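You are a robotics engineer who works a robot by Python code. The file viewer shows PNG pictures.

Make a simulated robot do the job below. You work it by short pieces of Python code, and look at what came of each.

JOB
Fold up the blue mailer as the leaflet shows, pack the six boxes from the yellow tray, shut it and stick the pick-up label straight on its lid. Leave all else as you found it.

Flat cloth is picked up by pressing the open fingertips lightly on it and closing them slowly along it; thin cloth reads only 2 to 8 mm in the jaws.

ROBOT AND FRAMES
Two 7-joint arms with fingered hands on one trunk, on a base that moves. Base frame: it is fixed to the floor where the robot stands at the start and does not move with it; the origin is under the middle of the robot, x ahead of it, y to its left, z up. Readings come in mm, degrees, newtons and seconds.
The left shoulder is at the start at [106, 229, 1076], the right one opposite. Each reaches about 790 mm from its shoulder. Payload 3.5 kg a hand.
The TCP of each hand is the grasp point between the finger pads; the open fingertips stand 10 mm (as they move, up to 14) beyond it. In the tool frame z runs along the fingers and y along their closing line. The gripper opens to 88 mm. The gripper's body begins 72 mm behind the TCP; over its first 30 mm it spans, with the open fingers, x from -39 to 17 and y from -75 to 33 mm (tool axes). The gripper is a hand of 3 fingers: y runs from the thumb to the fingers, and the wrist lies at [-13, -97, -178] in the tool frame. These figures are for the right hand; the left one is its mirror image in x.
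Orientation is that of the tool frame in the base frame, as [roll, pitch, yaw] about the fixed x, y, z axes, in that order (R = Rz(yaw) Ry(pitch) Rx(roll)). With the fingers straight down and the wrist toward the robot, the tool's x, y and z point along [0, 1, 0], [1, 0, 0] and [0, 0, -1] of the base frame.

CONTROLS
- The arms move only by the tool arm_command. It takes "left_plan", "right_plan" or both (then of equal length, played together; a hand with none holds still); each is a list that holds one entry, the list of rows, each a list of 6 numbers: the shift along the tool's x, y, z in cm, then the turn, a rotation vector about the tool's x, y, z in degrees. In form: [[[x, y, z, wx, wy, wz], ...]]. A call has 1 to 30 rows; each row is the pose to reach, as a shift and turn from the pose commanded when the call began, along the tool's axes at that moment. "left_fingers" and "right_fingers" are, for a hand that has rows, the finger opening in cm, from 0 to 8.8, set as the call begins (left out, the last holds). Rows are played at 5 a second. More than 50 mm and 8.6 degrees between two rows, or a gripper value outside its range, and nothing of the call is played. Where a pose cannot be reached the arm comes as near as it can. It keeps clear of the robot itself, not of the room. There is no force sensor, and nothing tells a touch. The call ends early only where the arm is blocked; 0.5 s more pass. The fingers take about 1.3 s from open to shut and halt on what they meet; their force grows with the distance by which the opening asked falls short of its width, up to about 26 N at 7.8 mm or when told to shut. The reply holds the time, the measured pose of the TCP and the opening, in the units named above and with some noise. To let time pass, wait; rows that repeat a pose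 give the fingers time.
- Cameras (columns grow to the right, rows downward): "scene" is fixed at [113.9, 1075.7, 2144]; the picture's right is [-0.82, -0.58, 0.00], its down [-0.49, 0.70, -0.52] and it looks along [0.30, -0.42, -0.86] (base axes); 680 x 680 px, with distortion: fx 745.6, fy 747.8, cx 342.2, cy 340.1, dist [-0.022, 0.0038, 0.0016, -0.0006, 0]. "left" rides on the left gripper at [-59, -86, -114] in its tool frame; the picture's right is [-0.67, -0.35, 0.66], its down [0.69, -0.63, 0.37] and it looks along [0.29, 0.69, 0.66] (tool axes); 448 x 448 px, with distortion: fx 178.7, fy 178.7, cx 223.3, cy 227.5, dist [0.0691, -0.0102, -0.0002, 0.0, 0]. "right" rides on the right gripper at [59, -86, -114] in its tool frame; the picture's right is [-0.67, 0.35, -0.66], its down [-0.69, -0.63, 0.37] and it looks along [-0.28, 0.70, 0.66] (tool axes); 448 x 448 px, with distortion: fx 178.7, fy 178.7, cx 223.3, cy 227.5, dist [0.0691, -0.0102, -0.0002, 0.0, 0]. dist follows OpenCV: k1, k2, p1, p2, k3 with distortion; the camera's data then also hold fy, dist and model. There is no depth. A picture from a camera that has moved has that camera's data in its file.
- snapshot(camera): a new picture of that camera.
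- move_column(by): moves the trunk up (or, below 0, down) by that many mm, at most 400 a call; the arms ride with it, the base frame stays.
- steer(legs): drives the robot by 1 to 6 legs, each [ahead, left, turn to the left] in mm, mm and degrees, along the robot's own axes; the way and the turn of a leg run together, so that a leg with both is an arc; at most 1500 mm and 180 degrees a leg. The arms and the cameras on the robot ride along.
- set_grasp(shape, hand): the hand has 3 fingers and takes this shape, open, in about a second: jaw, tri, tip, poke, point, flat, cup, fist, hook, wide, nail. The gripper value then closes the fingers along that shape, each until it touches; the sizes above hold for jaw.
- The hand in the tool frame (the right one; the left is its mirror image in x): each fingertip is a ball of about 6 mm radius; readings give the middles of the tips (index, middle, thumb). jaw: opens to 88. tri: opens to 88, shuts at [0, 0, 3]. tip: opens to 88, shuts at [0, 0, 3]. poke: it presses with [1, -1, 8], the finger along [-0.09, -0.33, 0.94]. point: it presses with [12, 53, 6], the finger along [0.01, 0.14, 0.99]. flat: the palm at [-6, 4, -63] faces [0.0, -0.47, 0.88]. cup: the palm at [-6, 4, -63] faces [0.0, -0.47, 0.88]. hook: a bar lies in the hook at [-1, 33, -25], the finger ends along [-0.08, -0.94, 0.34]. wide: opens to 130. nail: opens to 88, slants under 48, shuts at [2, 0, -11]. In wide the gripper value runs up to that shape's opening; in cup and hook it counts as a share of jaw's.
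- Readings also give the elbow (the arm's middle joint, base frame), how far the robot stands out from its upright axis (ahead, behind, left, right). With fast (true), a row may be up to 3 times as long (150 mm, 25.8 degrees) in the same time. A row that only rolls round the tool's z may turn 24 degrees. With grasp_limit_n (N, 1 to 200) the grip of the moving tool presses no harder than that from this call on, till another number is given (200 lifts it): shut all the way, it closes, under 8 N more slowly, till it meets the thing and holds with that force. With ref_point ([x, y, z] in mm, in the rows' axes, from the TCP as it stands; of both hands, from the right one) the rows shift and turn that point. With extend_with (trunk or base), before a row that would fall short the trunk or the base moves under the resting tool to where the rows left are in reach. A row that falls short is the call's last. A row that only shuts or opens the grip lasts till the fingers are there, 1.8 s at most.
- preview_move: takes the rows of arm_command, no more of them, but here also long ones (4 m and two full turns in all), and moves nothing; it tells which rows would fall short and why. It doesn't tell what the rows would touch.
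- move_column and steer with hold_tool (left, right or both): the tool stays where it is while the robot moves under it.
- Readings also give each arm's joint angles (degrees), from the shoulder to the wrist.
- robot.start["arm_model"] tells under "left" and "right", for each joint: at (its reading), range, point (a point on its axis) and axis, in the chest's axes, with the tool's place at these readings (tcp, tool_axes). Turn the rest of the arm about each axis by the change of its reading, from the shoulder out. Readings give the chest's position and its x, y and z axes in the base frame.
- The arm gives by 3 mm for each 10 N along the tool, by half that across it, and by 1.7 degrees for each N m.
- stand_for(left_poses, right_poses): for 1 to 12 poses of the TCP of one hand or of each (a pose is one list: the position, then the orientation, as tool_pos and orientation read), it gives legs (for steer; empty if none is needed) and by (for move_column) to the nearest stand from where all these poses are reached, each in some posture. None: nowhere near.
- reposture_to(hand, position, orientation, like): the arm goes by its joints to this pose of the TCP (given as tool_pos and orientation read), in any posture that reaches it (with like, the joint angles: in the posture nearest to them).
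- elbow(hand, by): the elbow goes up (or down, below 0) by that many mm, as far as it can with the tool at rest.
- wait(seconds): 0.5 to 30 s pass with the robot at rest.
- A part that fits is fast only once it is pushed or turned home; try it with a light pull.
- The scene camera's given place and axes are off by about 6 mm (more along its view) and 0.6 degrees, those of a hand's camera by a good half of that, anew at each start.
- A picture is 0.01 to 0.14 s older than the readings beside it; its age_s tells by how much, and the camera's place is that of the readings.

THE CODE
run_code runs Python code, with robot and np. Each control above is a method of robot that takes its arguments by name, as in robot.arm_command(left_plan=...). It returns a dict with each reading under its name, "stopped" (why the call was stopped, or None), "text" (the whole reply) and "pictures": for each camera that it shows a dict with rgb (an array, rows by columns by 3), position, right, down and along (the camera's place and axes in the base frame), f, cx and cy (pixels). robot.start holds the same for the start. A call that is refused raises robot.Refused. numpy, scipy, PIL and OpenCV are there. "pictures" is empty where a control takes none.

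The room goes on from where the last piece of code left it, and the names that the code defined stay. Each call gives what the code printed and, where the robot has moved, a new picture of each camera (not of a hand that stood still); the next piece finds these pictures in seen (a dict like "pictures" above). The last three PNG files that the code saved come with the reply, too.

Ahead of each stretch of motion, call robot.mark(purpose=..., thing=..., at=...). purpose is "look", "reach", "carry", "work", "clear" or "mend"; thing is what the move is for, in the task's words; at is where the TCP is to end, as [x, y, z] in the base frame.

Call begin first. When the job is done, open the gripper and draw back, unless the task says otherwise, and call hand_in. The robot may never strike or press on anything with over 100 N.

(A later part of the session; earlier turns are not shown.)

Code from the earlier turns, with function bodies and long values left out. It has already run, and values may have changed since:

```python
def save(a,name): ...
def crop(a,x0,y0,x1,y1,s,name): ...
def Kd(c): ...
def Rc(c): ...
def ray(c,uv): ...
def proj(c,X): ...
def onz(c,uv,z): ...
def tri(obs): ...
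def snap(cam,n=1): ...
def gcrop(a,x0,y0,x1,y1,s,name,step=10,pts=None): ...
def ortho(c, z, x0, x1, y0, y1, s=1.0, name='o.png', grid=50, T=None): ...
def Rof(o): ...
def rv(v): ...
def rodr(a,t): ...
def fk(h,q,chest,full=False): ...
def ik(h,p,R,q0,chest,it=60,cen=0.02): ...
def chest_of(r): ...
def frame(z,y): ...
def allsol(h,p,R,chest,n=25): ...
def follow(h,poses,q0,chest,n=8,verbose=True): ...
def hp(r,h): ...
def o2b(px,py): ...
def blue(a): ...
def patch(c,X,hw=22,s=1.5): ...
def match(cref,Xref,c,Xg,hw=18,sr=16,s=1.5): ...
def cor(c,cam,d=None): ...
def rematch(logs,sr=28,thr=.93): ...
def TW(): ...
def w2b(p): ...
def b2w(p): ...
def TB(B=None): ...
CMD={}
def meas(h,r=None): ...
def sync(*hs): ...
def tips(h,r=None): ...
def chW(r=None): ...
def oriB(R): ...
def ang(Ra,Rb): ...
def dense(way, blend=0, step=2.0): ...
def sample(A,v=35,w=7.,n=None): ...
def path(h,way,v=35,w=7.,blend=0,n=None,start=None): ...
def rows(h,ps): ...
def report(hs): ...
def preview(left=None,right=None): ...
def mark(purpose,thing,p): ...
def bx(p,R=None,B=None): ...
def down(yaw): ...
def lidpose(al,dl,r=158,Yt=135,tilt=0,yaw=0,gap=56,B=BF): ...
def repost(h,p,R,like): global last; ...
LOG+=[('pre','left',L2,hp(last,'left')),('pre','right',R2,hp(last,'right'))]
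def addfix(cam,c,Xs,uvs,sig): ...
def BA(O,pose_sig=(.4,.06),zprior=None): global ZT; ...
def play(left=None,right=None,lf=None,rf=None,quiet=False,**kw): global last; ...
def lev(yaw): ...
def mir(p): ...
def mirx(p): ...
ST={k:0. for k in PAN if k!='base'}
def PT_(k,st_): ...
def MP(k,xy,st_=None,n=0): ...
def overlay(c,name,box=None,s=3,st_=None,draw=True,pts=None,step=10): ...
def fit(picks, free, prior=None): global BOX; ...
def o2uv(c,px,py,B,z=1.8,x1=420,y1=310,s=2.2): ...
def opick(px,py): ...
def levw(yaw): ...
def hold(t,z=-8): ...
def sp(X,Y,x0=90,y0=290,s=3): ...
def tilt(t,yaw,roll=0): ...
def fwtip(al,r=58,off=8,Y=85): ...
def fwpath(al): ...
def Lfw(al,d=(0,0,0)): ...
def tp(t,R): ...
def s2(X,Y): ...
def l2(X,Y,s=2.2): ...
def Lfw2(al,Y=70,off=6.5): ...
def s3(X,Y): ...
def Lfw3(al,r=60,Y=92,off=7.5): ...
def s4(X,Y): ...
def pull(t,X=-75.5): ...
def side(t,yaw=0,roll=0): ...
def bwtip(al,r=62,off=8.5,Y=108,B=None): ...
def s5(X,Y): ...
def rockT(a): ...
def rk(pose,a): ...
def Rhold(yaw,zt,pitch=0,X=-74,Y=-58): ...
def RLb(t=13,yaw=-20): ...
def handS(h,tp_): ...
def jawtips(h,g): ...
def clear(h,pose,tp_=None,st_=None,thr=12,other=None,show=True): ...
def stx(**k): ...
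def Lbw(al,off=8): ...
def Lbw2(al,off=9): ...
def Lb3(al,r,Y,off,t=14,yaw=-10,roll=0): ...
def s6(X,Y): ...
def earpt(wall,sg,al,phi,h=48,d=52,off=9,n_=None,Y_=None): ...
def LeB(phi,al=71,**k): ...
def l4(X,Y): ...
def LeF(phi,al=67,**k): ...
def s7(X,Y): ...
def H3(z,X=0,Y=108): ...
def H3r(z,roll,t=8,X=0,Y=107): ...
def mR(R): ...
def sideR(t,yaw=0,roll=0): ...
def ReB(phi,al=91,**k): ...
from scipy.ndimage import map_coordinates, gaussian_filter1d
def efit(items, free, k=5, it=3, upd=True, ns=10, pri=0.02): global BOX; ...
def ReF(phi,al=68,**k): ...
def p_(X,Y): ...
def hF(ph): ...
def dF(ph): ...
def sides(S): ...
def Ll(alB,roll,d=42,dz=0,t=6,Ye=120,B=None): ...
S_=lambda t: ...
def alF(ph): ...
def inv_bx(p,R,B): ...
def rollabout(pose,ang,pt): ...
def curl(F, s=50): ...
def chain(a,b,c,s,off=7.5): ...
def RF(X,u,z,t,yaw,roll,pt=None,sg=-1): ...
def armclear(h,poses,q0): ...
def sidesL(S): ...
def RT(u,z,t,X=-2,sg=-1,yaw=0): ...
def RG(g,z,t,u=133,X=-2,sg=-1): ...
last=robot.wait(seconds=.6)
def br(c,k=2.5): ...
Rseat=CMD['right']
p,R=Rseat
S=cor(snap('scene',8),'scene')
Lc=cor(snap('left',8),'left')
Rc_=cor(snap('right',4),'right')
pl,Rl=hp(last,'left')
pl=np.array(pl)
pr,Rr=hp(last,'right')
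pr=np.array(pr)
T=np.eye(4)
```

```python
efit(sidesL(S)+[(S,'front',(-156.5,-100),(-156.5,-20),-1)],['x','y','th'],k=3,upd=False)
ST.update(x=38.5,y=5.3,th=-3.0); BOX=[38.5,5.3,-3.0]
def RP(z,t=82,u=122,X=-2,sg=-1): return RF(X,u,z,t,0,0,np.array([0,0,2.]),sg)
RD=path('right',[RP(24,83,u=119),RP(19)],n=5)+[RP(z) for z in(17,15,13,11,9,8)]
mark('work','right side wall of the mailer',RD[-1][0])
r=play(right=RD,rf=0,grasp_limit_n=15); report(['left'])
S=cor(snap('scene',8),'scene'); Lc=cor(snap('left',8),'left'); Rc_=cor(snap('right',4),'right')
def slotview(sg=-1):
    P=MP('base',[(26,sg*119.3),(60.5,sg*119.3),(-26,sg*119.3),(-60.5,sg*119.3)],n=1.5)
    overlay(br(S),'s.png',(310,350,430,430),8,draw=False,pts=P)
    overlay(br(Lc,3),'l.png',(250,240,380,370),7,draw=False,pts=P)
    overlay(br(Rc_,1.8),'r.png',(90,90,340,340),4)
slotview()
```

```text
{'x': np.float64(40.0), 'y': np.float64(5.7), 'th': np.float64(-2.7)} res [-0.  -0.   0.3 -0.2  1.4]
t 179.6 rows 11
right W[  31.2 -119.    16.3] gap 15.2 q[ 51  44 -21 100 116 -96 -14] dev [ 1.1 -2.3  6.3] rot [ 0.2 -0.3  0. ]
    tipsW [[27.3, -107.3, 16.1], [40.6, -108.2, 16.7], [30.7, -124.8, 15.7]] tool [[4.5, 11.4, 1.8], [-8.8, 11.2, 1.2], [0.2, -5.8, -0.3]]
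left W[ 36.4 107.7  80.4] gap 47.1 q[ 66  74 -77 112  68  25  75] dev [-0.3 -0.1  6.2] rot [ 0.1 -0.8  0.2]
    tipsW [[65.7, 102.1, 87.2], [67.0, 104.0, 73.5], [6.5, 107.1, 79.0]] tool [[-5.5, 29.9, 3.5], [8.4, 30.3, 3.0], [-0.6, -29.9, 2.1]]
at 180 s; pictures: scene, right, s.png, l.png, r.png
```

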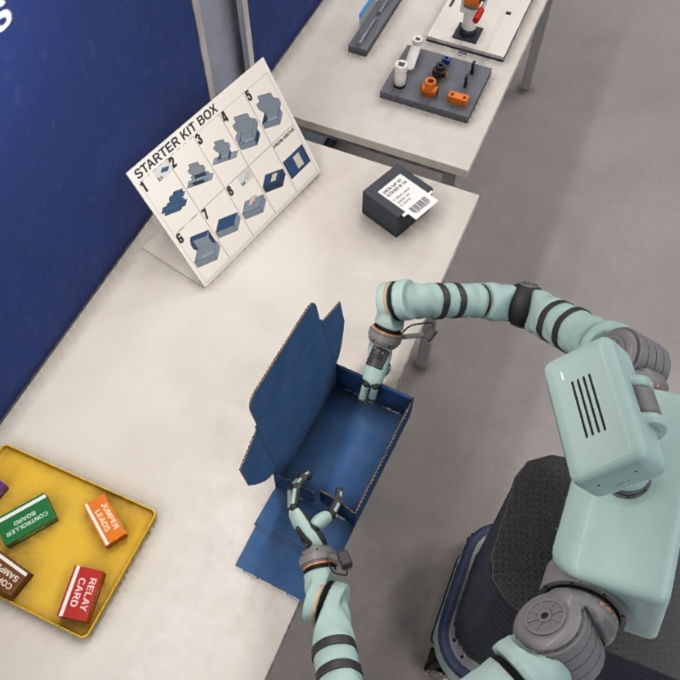

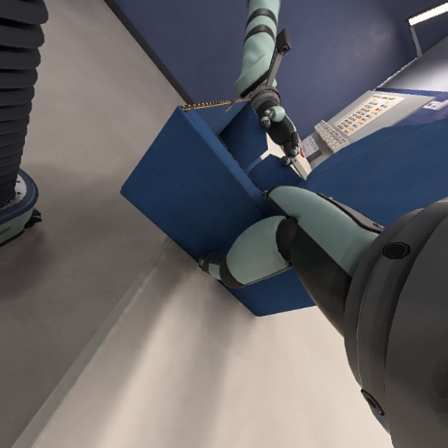

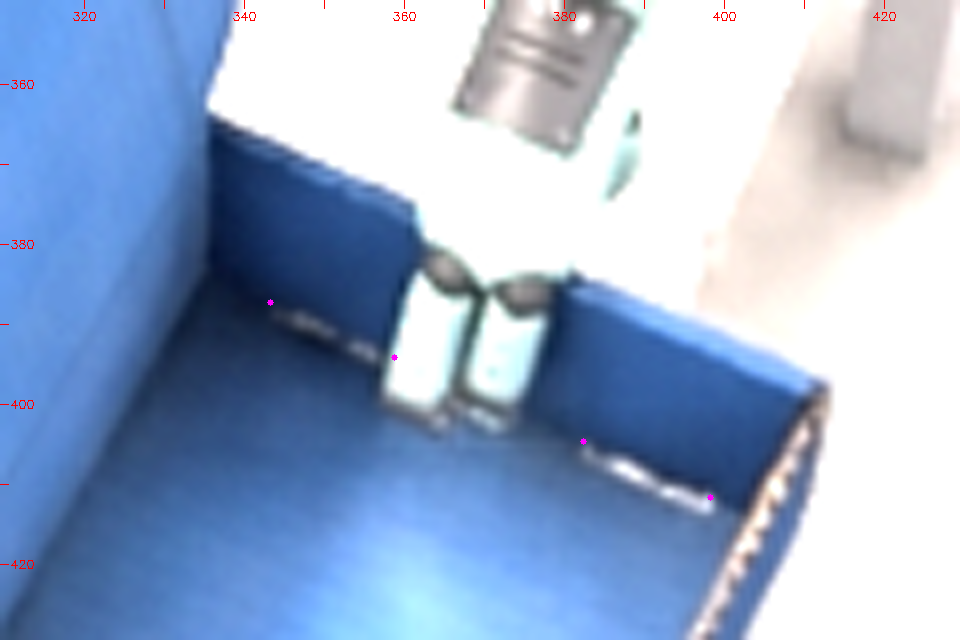

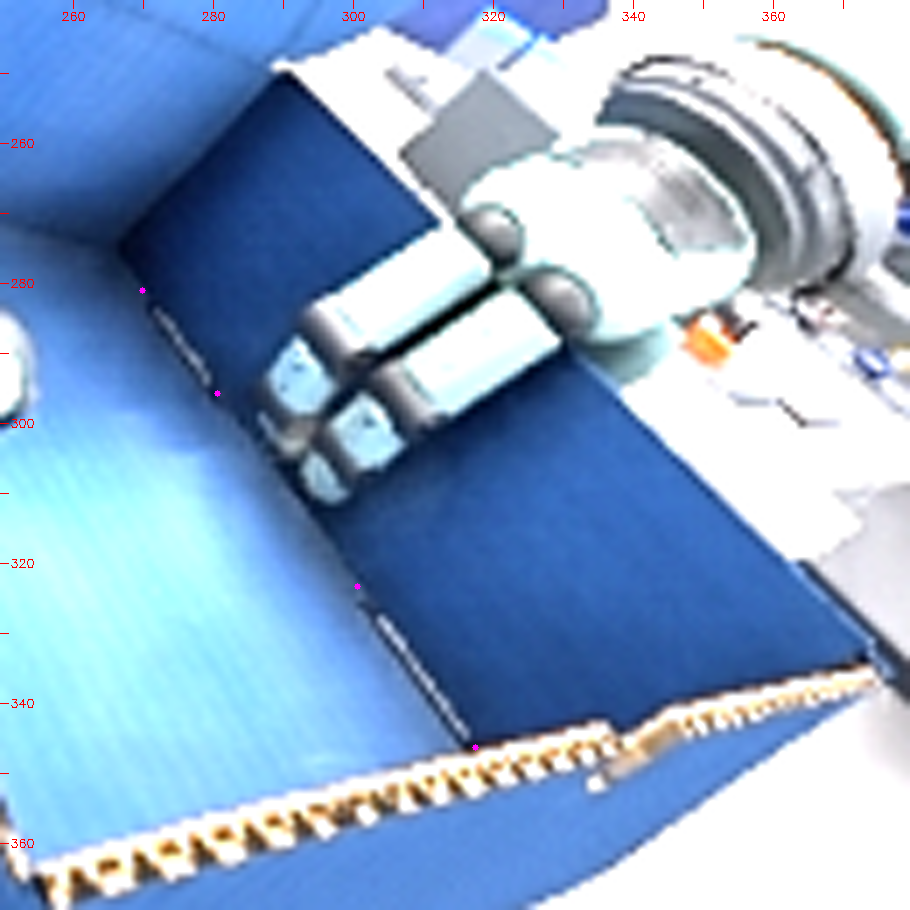

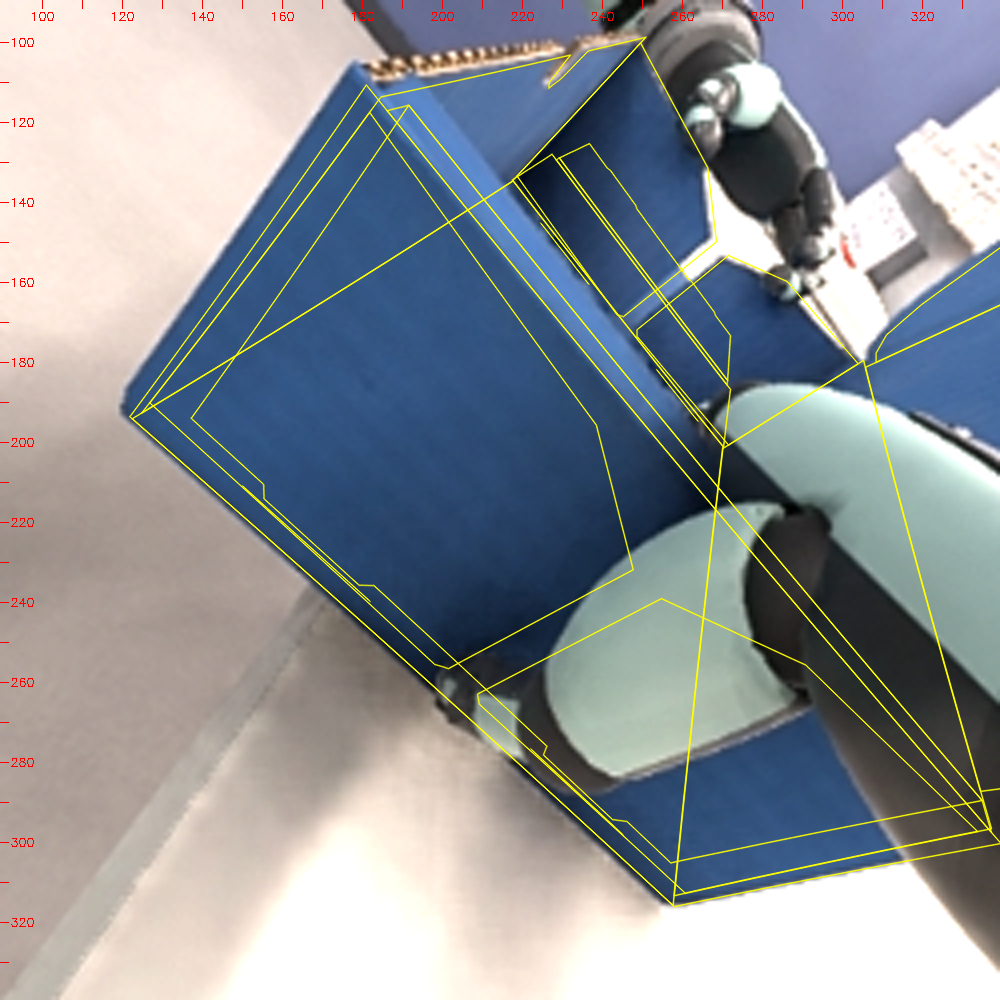

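```python
Lprev=Lc; Sprev=S
RD=[RP(z,u=123) for z in(6,4,2,1,1)]
mark('work','right side wall of the mailer',RD[-1][0])
r=play(right=RD); report(['left'])
S=cor(snap('scene',8),'scene'); Lc=cor(snap('left',8),'left'); Rc_=cor(snap('right',4),'right')
slotview()
```

```text
t 181.1 rows 5
right W[  31.1 -119.2   15.3] gap 15.3 q[ 50  43 -20 100 116 -96 -14] dev [ 1.1 -1.5 12.3] rot [ 0.3 -0.4 -0.1]
    tipsW [[27.3, -107.4, 15.1], [40.5, -108.4, 15.7], [30.8, -123.6, 14.5]] tool [[4.5, 11.4, 1.8], [-8.8, 11.2, 1.2], [0.1, -4.5, 0.1]]
left W[ 36.2 108.1  80.4] gap 47.4 q[ 66  74 -77 112  68  25  75] dev [-0.5  0.2  6.2] rot [ 0.1 -0.9  0.2]
    tipsW [[65.4, 102.4, 87.2], [66.8, 104.4, 73.5], [5.4, 107.7, 78.7]] tool [[-5.5, 29.9, 3.5], [8.4, 30.3, 3.0], [-0.4, -30.7, 2.0]]
at 181 s; pictures: scene, s.png, l.png, r.png
```

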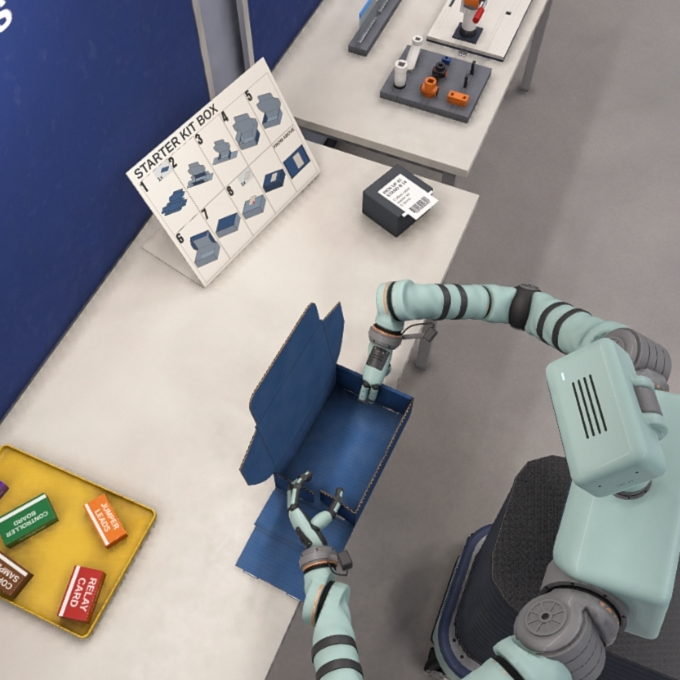

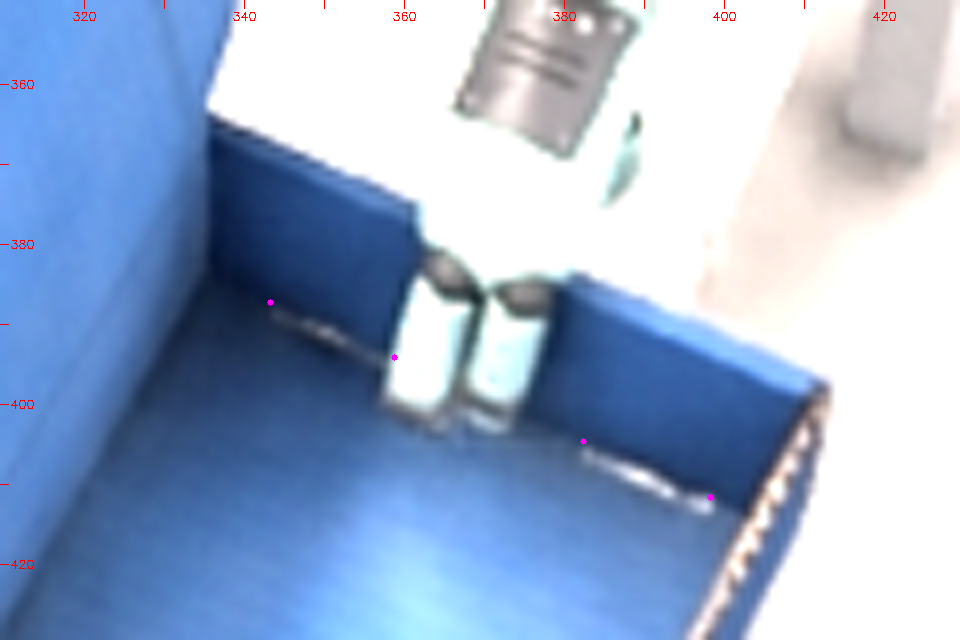

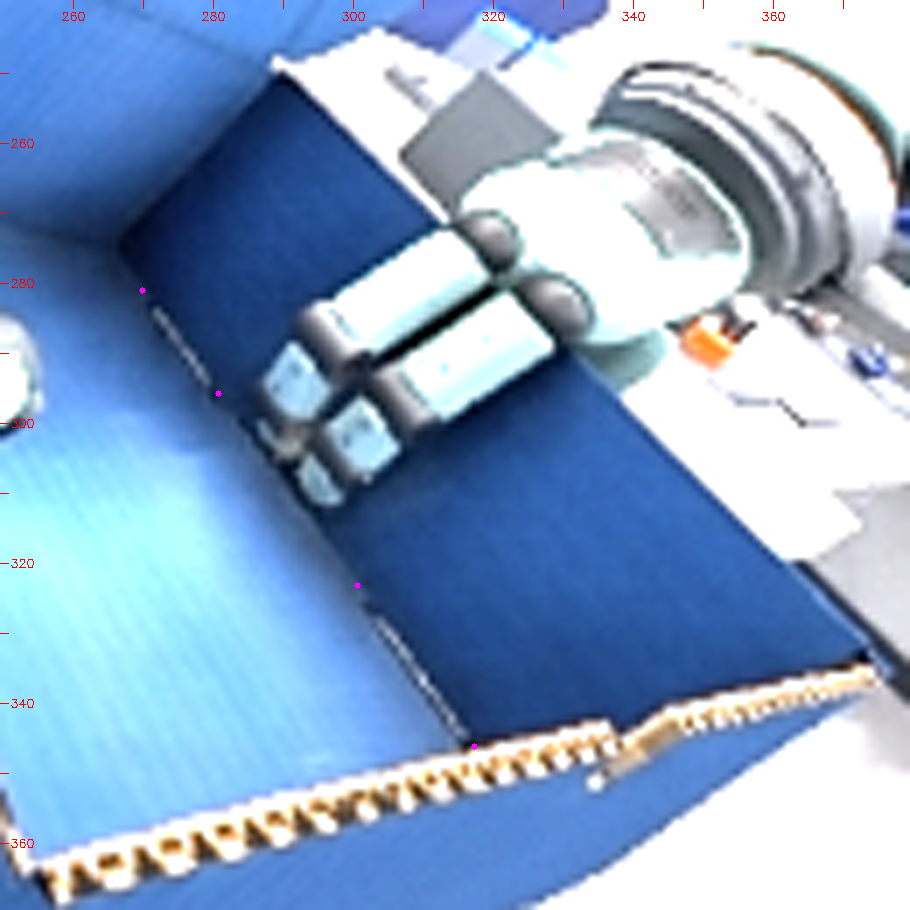

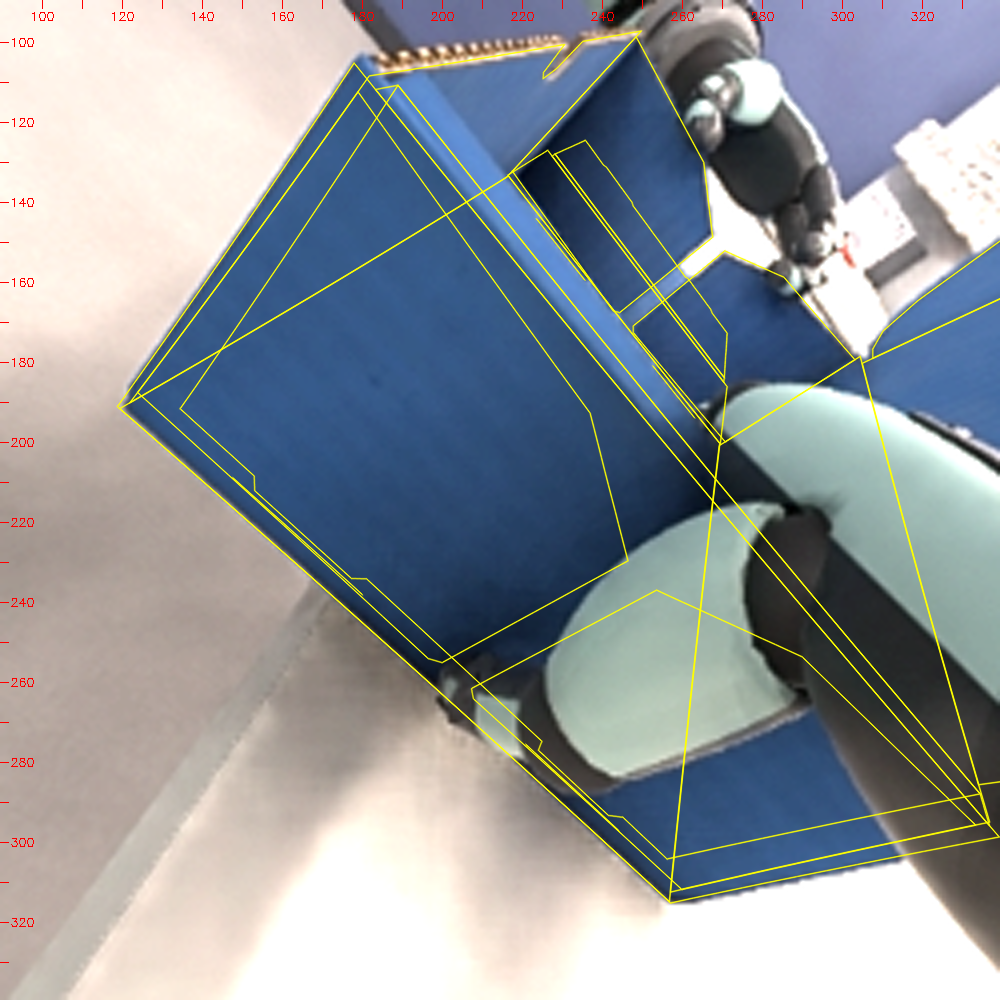

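```python
RD=[RP(z,u=122) for z in(3,9,15,18)]
mark('work','right side wall of the mailer, check of the tabs',RD[-1][0])
r=play(right=RD,rf=20); report(['left'])
S=cor(snap('scene',8),'scene'); Lc=cor(snap('left',8),'left'); Rc_=cor(snap('right',4),'right')
slotview()
```

```text
t 182.3 rows 4
right W[  32.1 -117.1   18.1] gap 19.8 q[ 51  44 -21 100 116 -96 -13] dev [ 2.  -0.4 -1.9] rot [ 0.1 -0.3 -0.1]
    tipsW [[28.6, -102.5, 18.0], [42.9, -102.3, 18.4], [31.6, -126.8, 15.4]] tool [[4.3, 14.2, 2.0], [-10.0, 15.2, 1.9], [0.0, -10.0, 1.3]]
left W[ 35.8 108.1  80.4] gap 47.1 q[ 66  74 -77 113  69  25  75] dev [-0.9  0.3  6.2] rot [ 0.  -0.9  0.1]
    tipsW [[65.0, 102.5, 87.2], [64.7, 103.7, 72.7], [5.1, 107.8, 78.7]] tool [[-5.5, 29.9, 3.5], [9.0, 28.6, 3.8], [-0.4, -30.7, 2.0]]
at 182 s; pictures: scene, right, s.png, l.png, r.png
```

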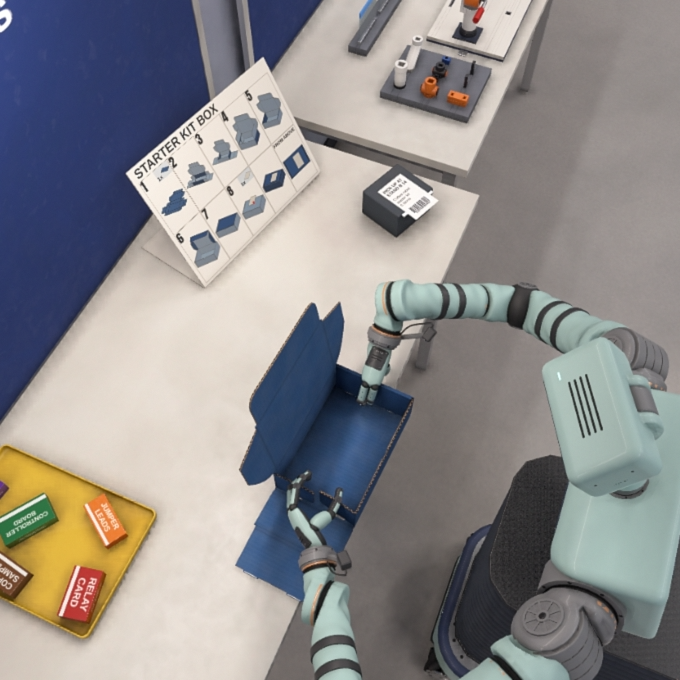

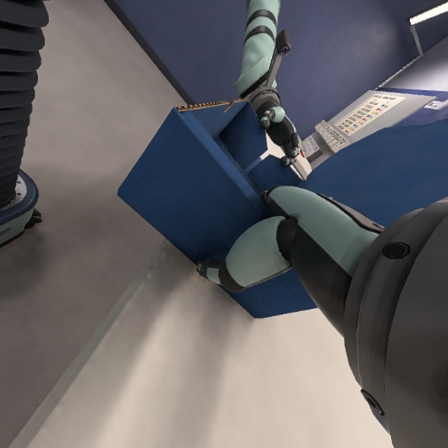

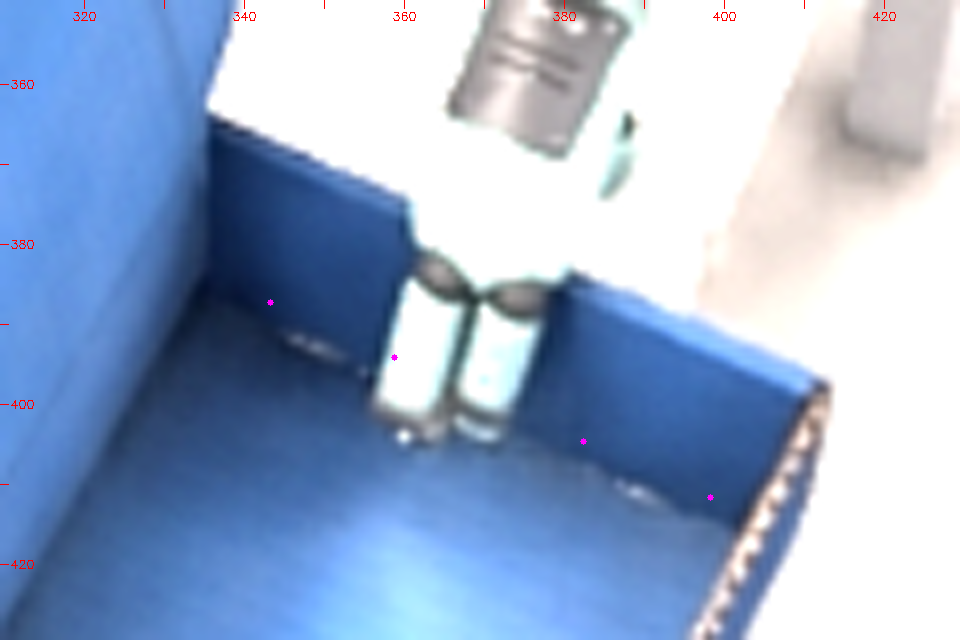

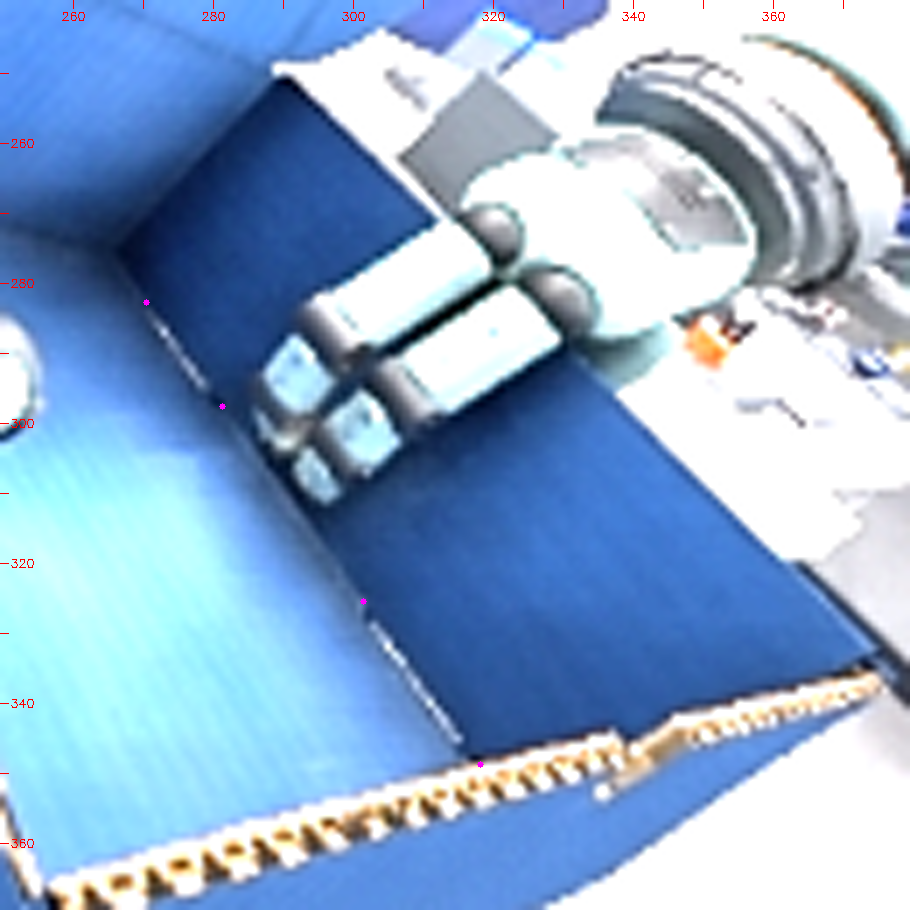

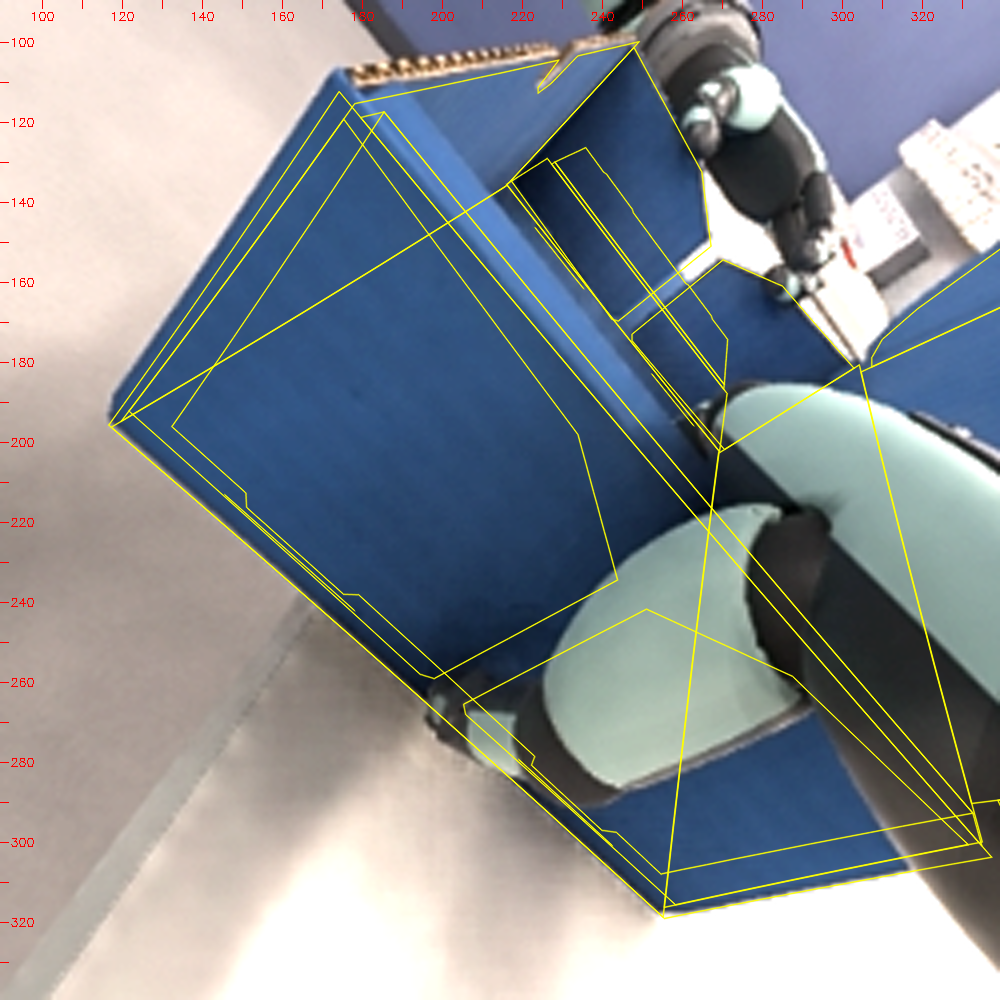

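```python
mark('work','right side wall of the mailer',RP(10)[0])
r=play(right=[RP(z,u=122) for z in(14,11,10)])
r=play(right=[RP(10,u=122)]*5,rf=9,grasp_limit_n=200); report(['left'])
S=cor(snap('scene',8),'scene'); Lc=cor(snap('left',8),'left'); Rc_=cor(snap('right',4),'right')
SV={'press_squeeze':(S,Lc,Rc_)}
slotview()
```

```text
t 183.4 rows 3
right W[  31.1 -118.7   16.3] gap 18.6 q[ 51  43 -21 100 116 -96 -14] dev [ 1.  -2.   4.3] rot [ 0.2 -0.3 -0.1]
    tipsW [[28.1, -106.0, 16.3], [40.9, -106.3, 16.7], [30.2, -126.4, 15.4]] tool [[3.6, 12.4, 1.7], [-9.2, 12.8, 1.4], [0.4, -7.8, -0.3]]
t 185.3 rows 5
right W[  31.3 -118.7   16.2] gap 12.8 q[ 51  43 -21 100 116 -96 -14] dev [ 1.1 -2.   4.2] rot [ 0.2 -0.4 -0.1]
    tipsW [[26.8, -108.6, 15.6], [40.8, -107.7, 15.7], [30.9, -126.4, 13.5]] tool [[5.0, 9.7, 1.9], [-8.9, 11.3, 2.1], [0.0, -8.0, 1.5]]
left W[ 37.  106.6  80.3] gap 47.1 q[ 66  74 -77 113  69  25  75] dev [ 0.3 -1.3  6.1] rot [ 0.1 -0.8  0.3]
    tipsW [[66.3, 101.0, 87.1], [67.9, 103.3, 72.7], [6.8, 106.5, 78.7]] tool [[-5.5, 29.9, 3.5], [9.1, 30.6, 2.7], [-0.4, -30.2, 1.6]]
at 185 s; pictures: scene, right, s.png, l.png, r.png
```

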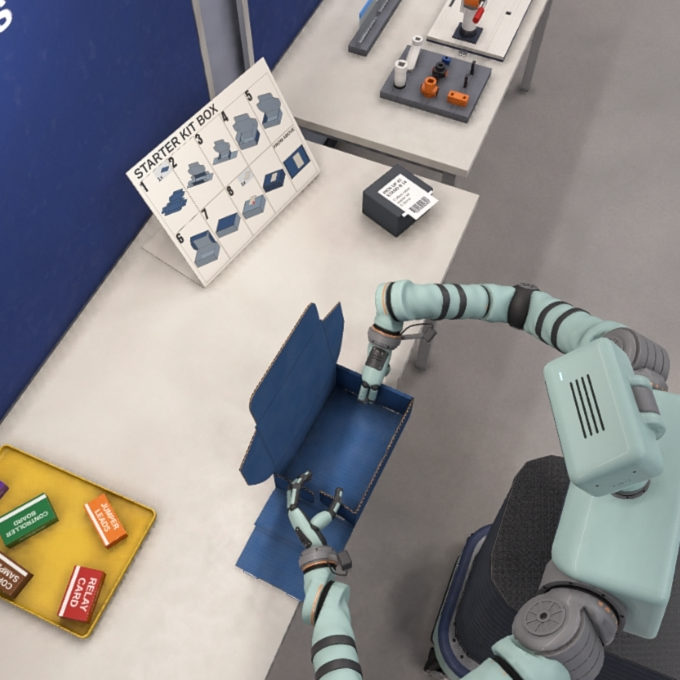

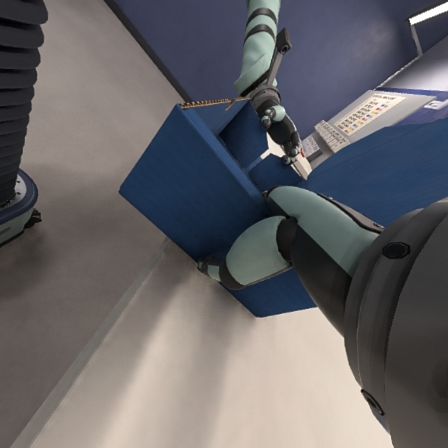

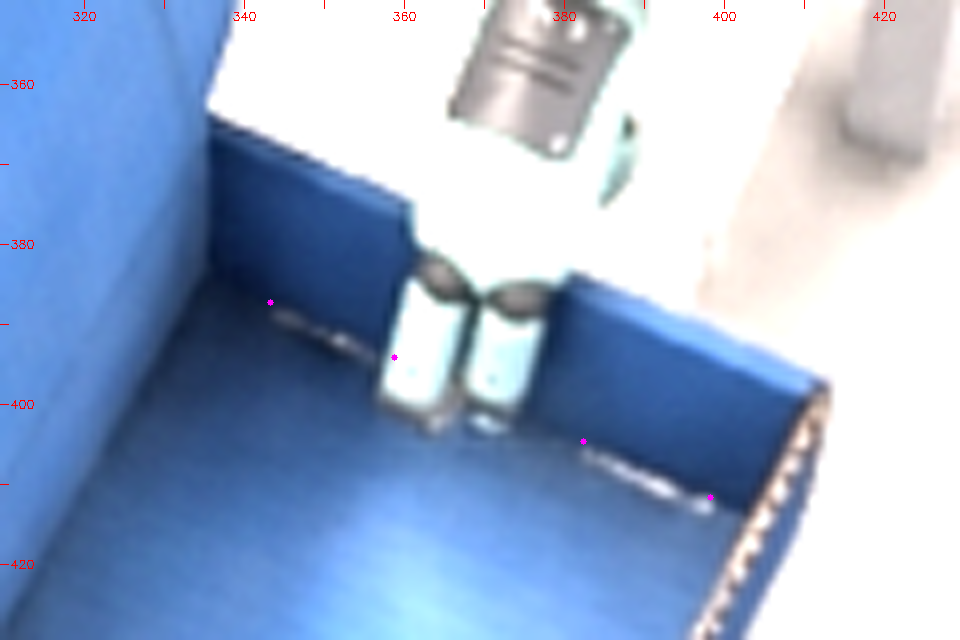

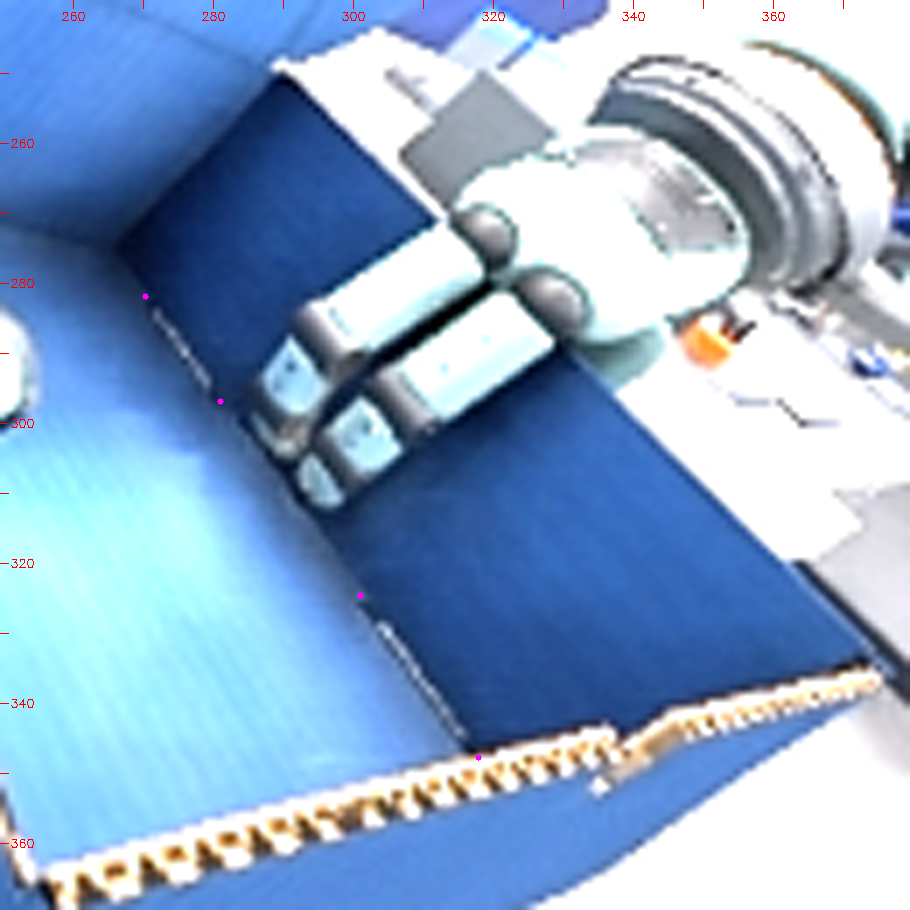

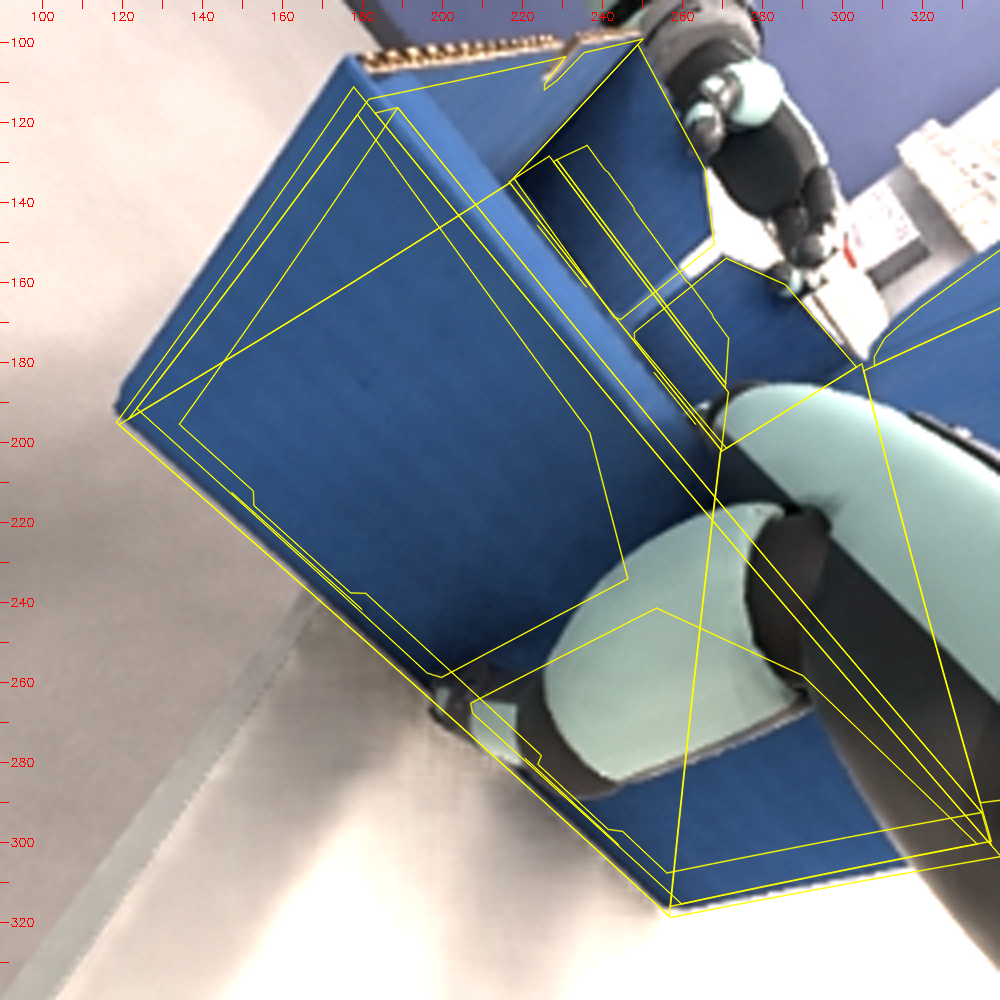

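```python
def tabvis(c,sg=-1,w=4):
    out=[]
    for X0,X1 in((33,53),(-53,-33)):
        P=MP('base',np.c_[np.linspace(X0,X1,40),np.full(40,sg*119.3)],n=1.5); uv=proj(c,w2b(P)); t=uv[-1]-uv[0]; t/=np.linalg.norm(t); nn=np.array([-t[1],t[0]])
        up=proj(c,w2b(P[:1]+[0,0,5]))[0]-uv[0]; nn*=np.sign(nn@up)
        ds=np.arange(-w,w+.01,.25); im=c['rgb'][...,0].astype(float)
        pf=map_coordinates(im,[uv[:,1,None]+nn[1]*ds,uv[:,0,None]+nn[0]*ds],order=1).mean(0)
        j=pf.argmax(); k=np.arange(max(0,j-8),min(len(ds),j+9)); bl=np.linspace(pf[k[0]],pf[k[-1]],len(k)); ex=pf[k]-bl
        out.append((round(float(ex.sum()*.25),1),round(float((ex*ds[k]).sum()/ex.sum()),2)))
    return out
def spinew(c,sg=-1):
    P=MP('base',np.c_[np.linspace(-66,-40,30),np.full(30,sg*121.5)],n=77); uv=proj(c,w2b(P)); t=uv[-1]-uv[0]; t/=np.linalg.norm(t); nn=np.array([-t[1],t[0]])
    up=proj(c,w2b(P[:1]+[0,0,5]))[0]-uv[0]; nn*=np.sign(nn@up); ds=np.arange(-8,12.01,1)
    return map_coordinates(c['rgb'][...,2].astype(float),[uv[:,1,None]+nn[1]*ds,uv[:,0,None]+nn[0]*ds],order=1).mean(0).round().astype(int).tolist()
print('24N',tabvis(Lprev),tabvis(Sprev)); print('now',tabvis(Lc),tabvis(S),spinew(Rc_))
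mark('work','right side wall of the mailer',RP(-4)[0])
for zs in((7,4,2),(0,-2,-4.5)):
    r=play(right=[RP(z,u=122.5) for z in zs])
    S=cor(snap('scene',8),'scene'); Lc=cor(snap('left',8),'left'); Rc_=cor(snap('right',4),'right'); SV['z%d'%zs[-1]]=(S,Lc,Rc_)
    print(tabvis(Lc),tabvis(S),spinew(Rc_))
slotview()
```

```text
24N [(20.9, 0.22), (24.8, 0.27)] [(33.7, -0.57), (95.6, -1.22)]
now [(25.9, -0.02), (22.2, 0.03)] [(31.7, -0.91), (84.7, -1.3)] [69, 68, 67, 67, 72, 82, 97, 105, 108, 111, 113, 116, 116, 114, 109, 92, 71, 60, 52, 50, 48]
t 186.4 rows 3
right W[  31.7 -119.2   15.3] gap 10.6 q[ 50  43 -21 100 116 -96 -14] dev [ 1.6 -2.  11.3] rot [ 0.6 -0.2 -0.1]
    tipsW [[27.1, -108.3, 13.2], [41.2, -108.2, 14.9], [30.8, -126.0, 11.5]] tool [[5.1, 10.2, 3.6], [-8.9, 11.3, 2.1], [0.5, -7.3, 2.7]]
[(28.1, -0.06), (29.1, -0.03)] [(26.8, -0.82), (78.8, -1.4)] [70, 70, 69, 69, 70, 77, 90, 103, 109, 111, 114, 116, 117, 117, 114, 106, 83, 64, 54, 51, 51]
t 187.5 rows 3
right W[  30.3 -119.8   14. ] gap 11.6 q[ 50  43 -20  99 116 -96 -15] dev [ 0.2 -2.5 16.5] rot [ 1.  -0.1  0. ]
    tipsW [[25.6, -109.6, 14.0], [39.8, -108.7, 13.6], [29.8, -125.8, 11.8]] tool [[5.2, 9.8, 1.5], [-8.9, 11.3, 2.1], [0.2, -6.3, 1.2]]
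[(26.6, -0.37), (25.0, -0.53)] [(30.2, -0.91), (77.2, -1.41)] [67, 66, 66, 66, 70, 80, 95, 104, 107, 110, 112, 114, 114, 112, 106, 78, 53, 49, 49, 49, 50]
at 187 s; pictures: scene, s.png, l.png, r.png
```

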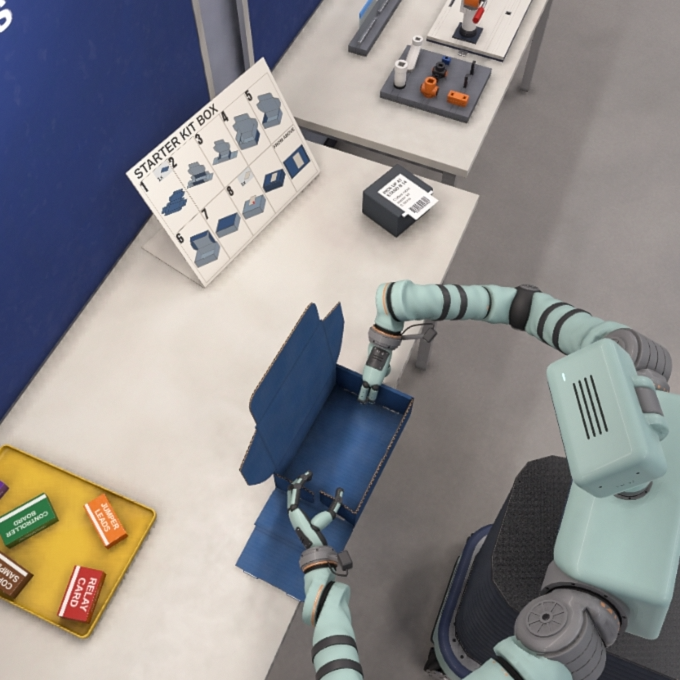

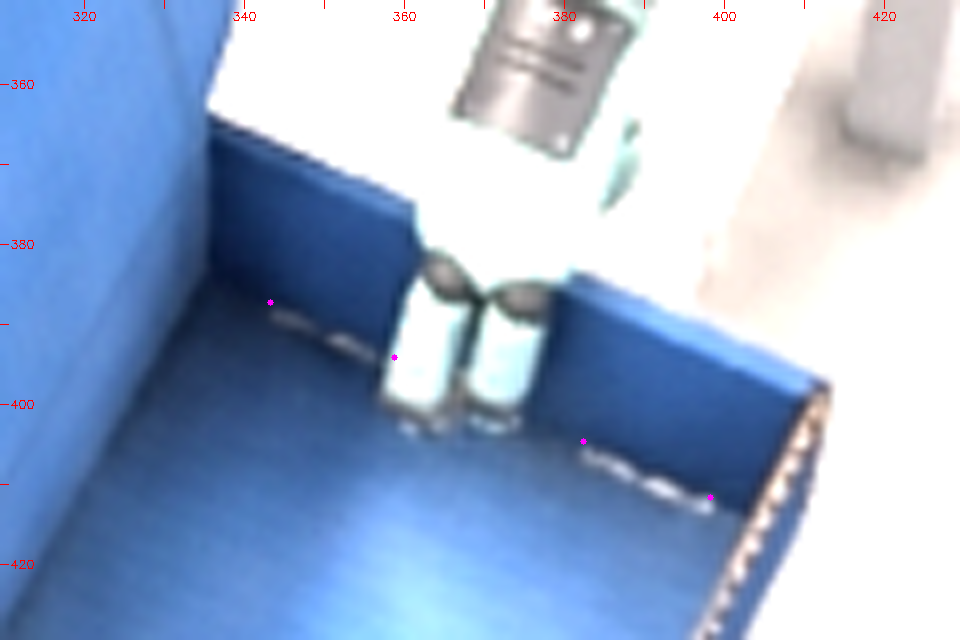

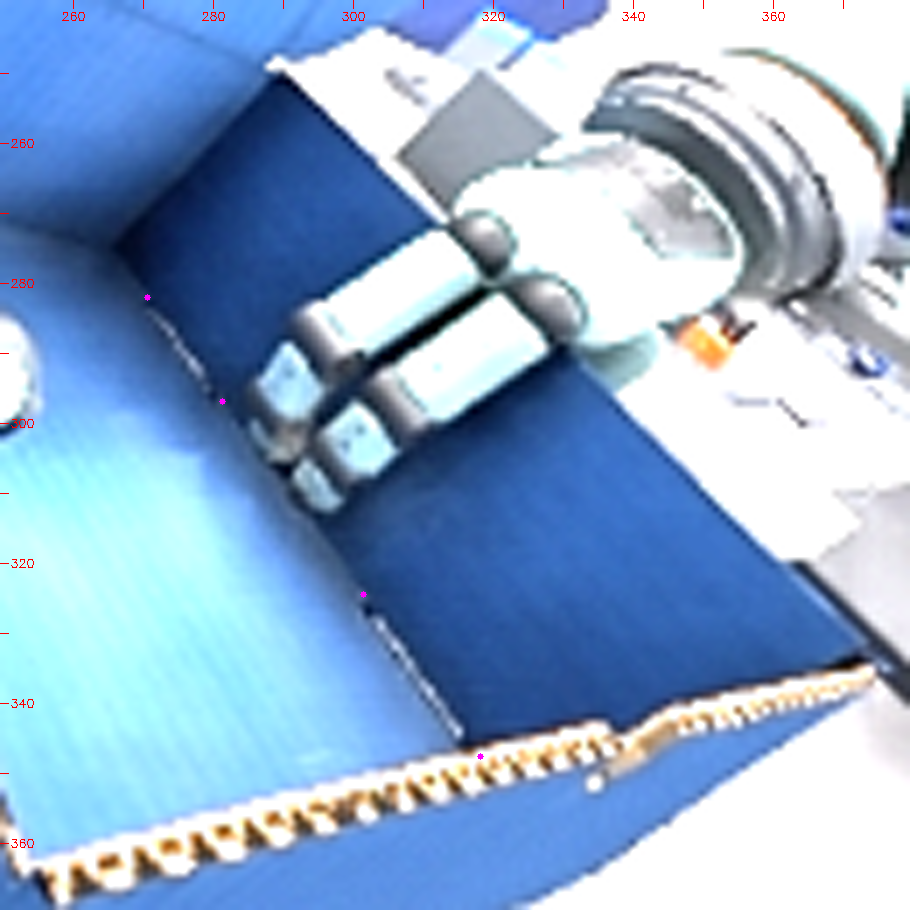

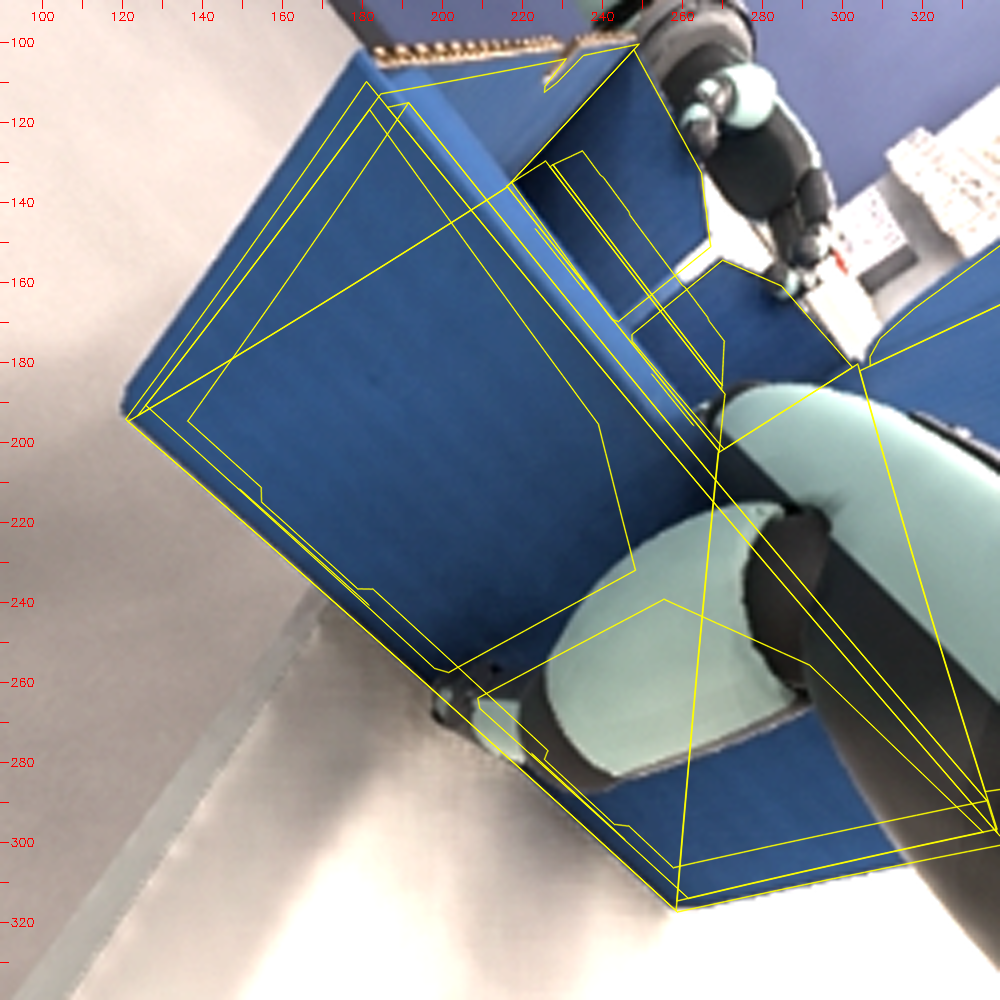

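```python
RD=[RP(z,u=122) for z in(-2,5,13,18,19)]
mark('work','right side wall of the mailer, check of the tabs',RD[-1][0])
r=play(right=RD,rf=36); report(['left'])
S=cor(snap('scene',8),'scene'); Lc=cor(snap('left',8),'left'); Rc_=cor(snap('right',4),'right'); SV['rel3']=(S,Lc,Rc_)
print(tabvis(Lc,w=6),tabvis(S,w=8),spinew(Rc_))
slotview()
```

```text
t 189.0 rows 5
right W[  31.8 -117.1   19.1] gap 33.7 q[ 51  44 -21 101 117 -96 -13] dev [ 1.7 -0.4 -1.9] rot [-0.1 -0.1  0. ]
    tipsW [[28.4, -92.5, 19.7], [42.2, -92.7, 19.6], [31.9, -140.8, 12.3]] tool [[4.6, 24.2, 2.7], [-9.1, 24.7, 2.9], [-1.3, -24.4, 3.4]]
left W[ 36.9 110.1  79.8] gap 49.4 q[ 66  74 -77 113  69  25  75] dev [0.2 2.2 5.6] rot [-0.  -0.8  0.1]
    tipsW [[66.2, 104.4, 86.6], [66.4, 106.7, 72.3], [6.0, 108.4, 77.6]] tool [[-5.5, 29.9, 3.5], [8.9, 29.2, 2.7], [0.0, -30.8, 3.4]]
[(30.5, -1.99), (73.2, -2.6)] [(-1.8, -6.53), (-6.7, -6.91)] [68, 69, 76, 88, 98, 103, 105, 107, 110, 112, 112, 112, 110, 107, 100, 87, 83, 79, 75, 71, 68]
at 189 s; pictures: scene, right, left, s.png, l.png, r.png
```

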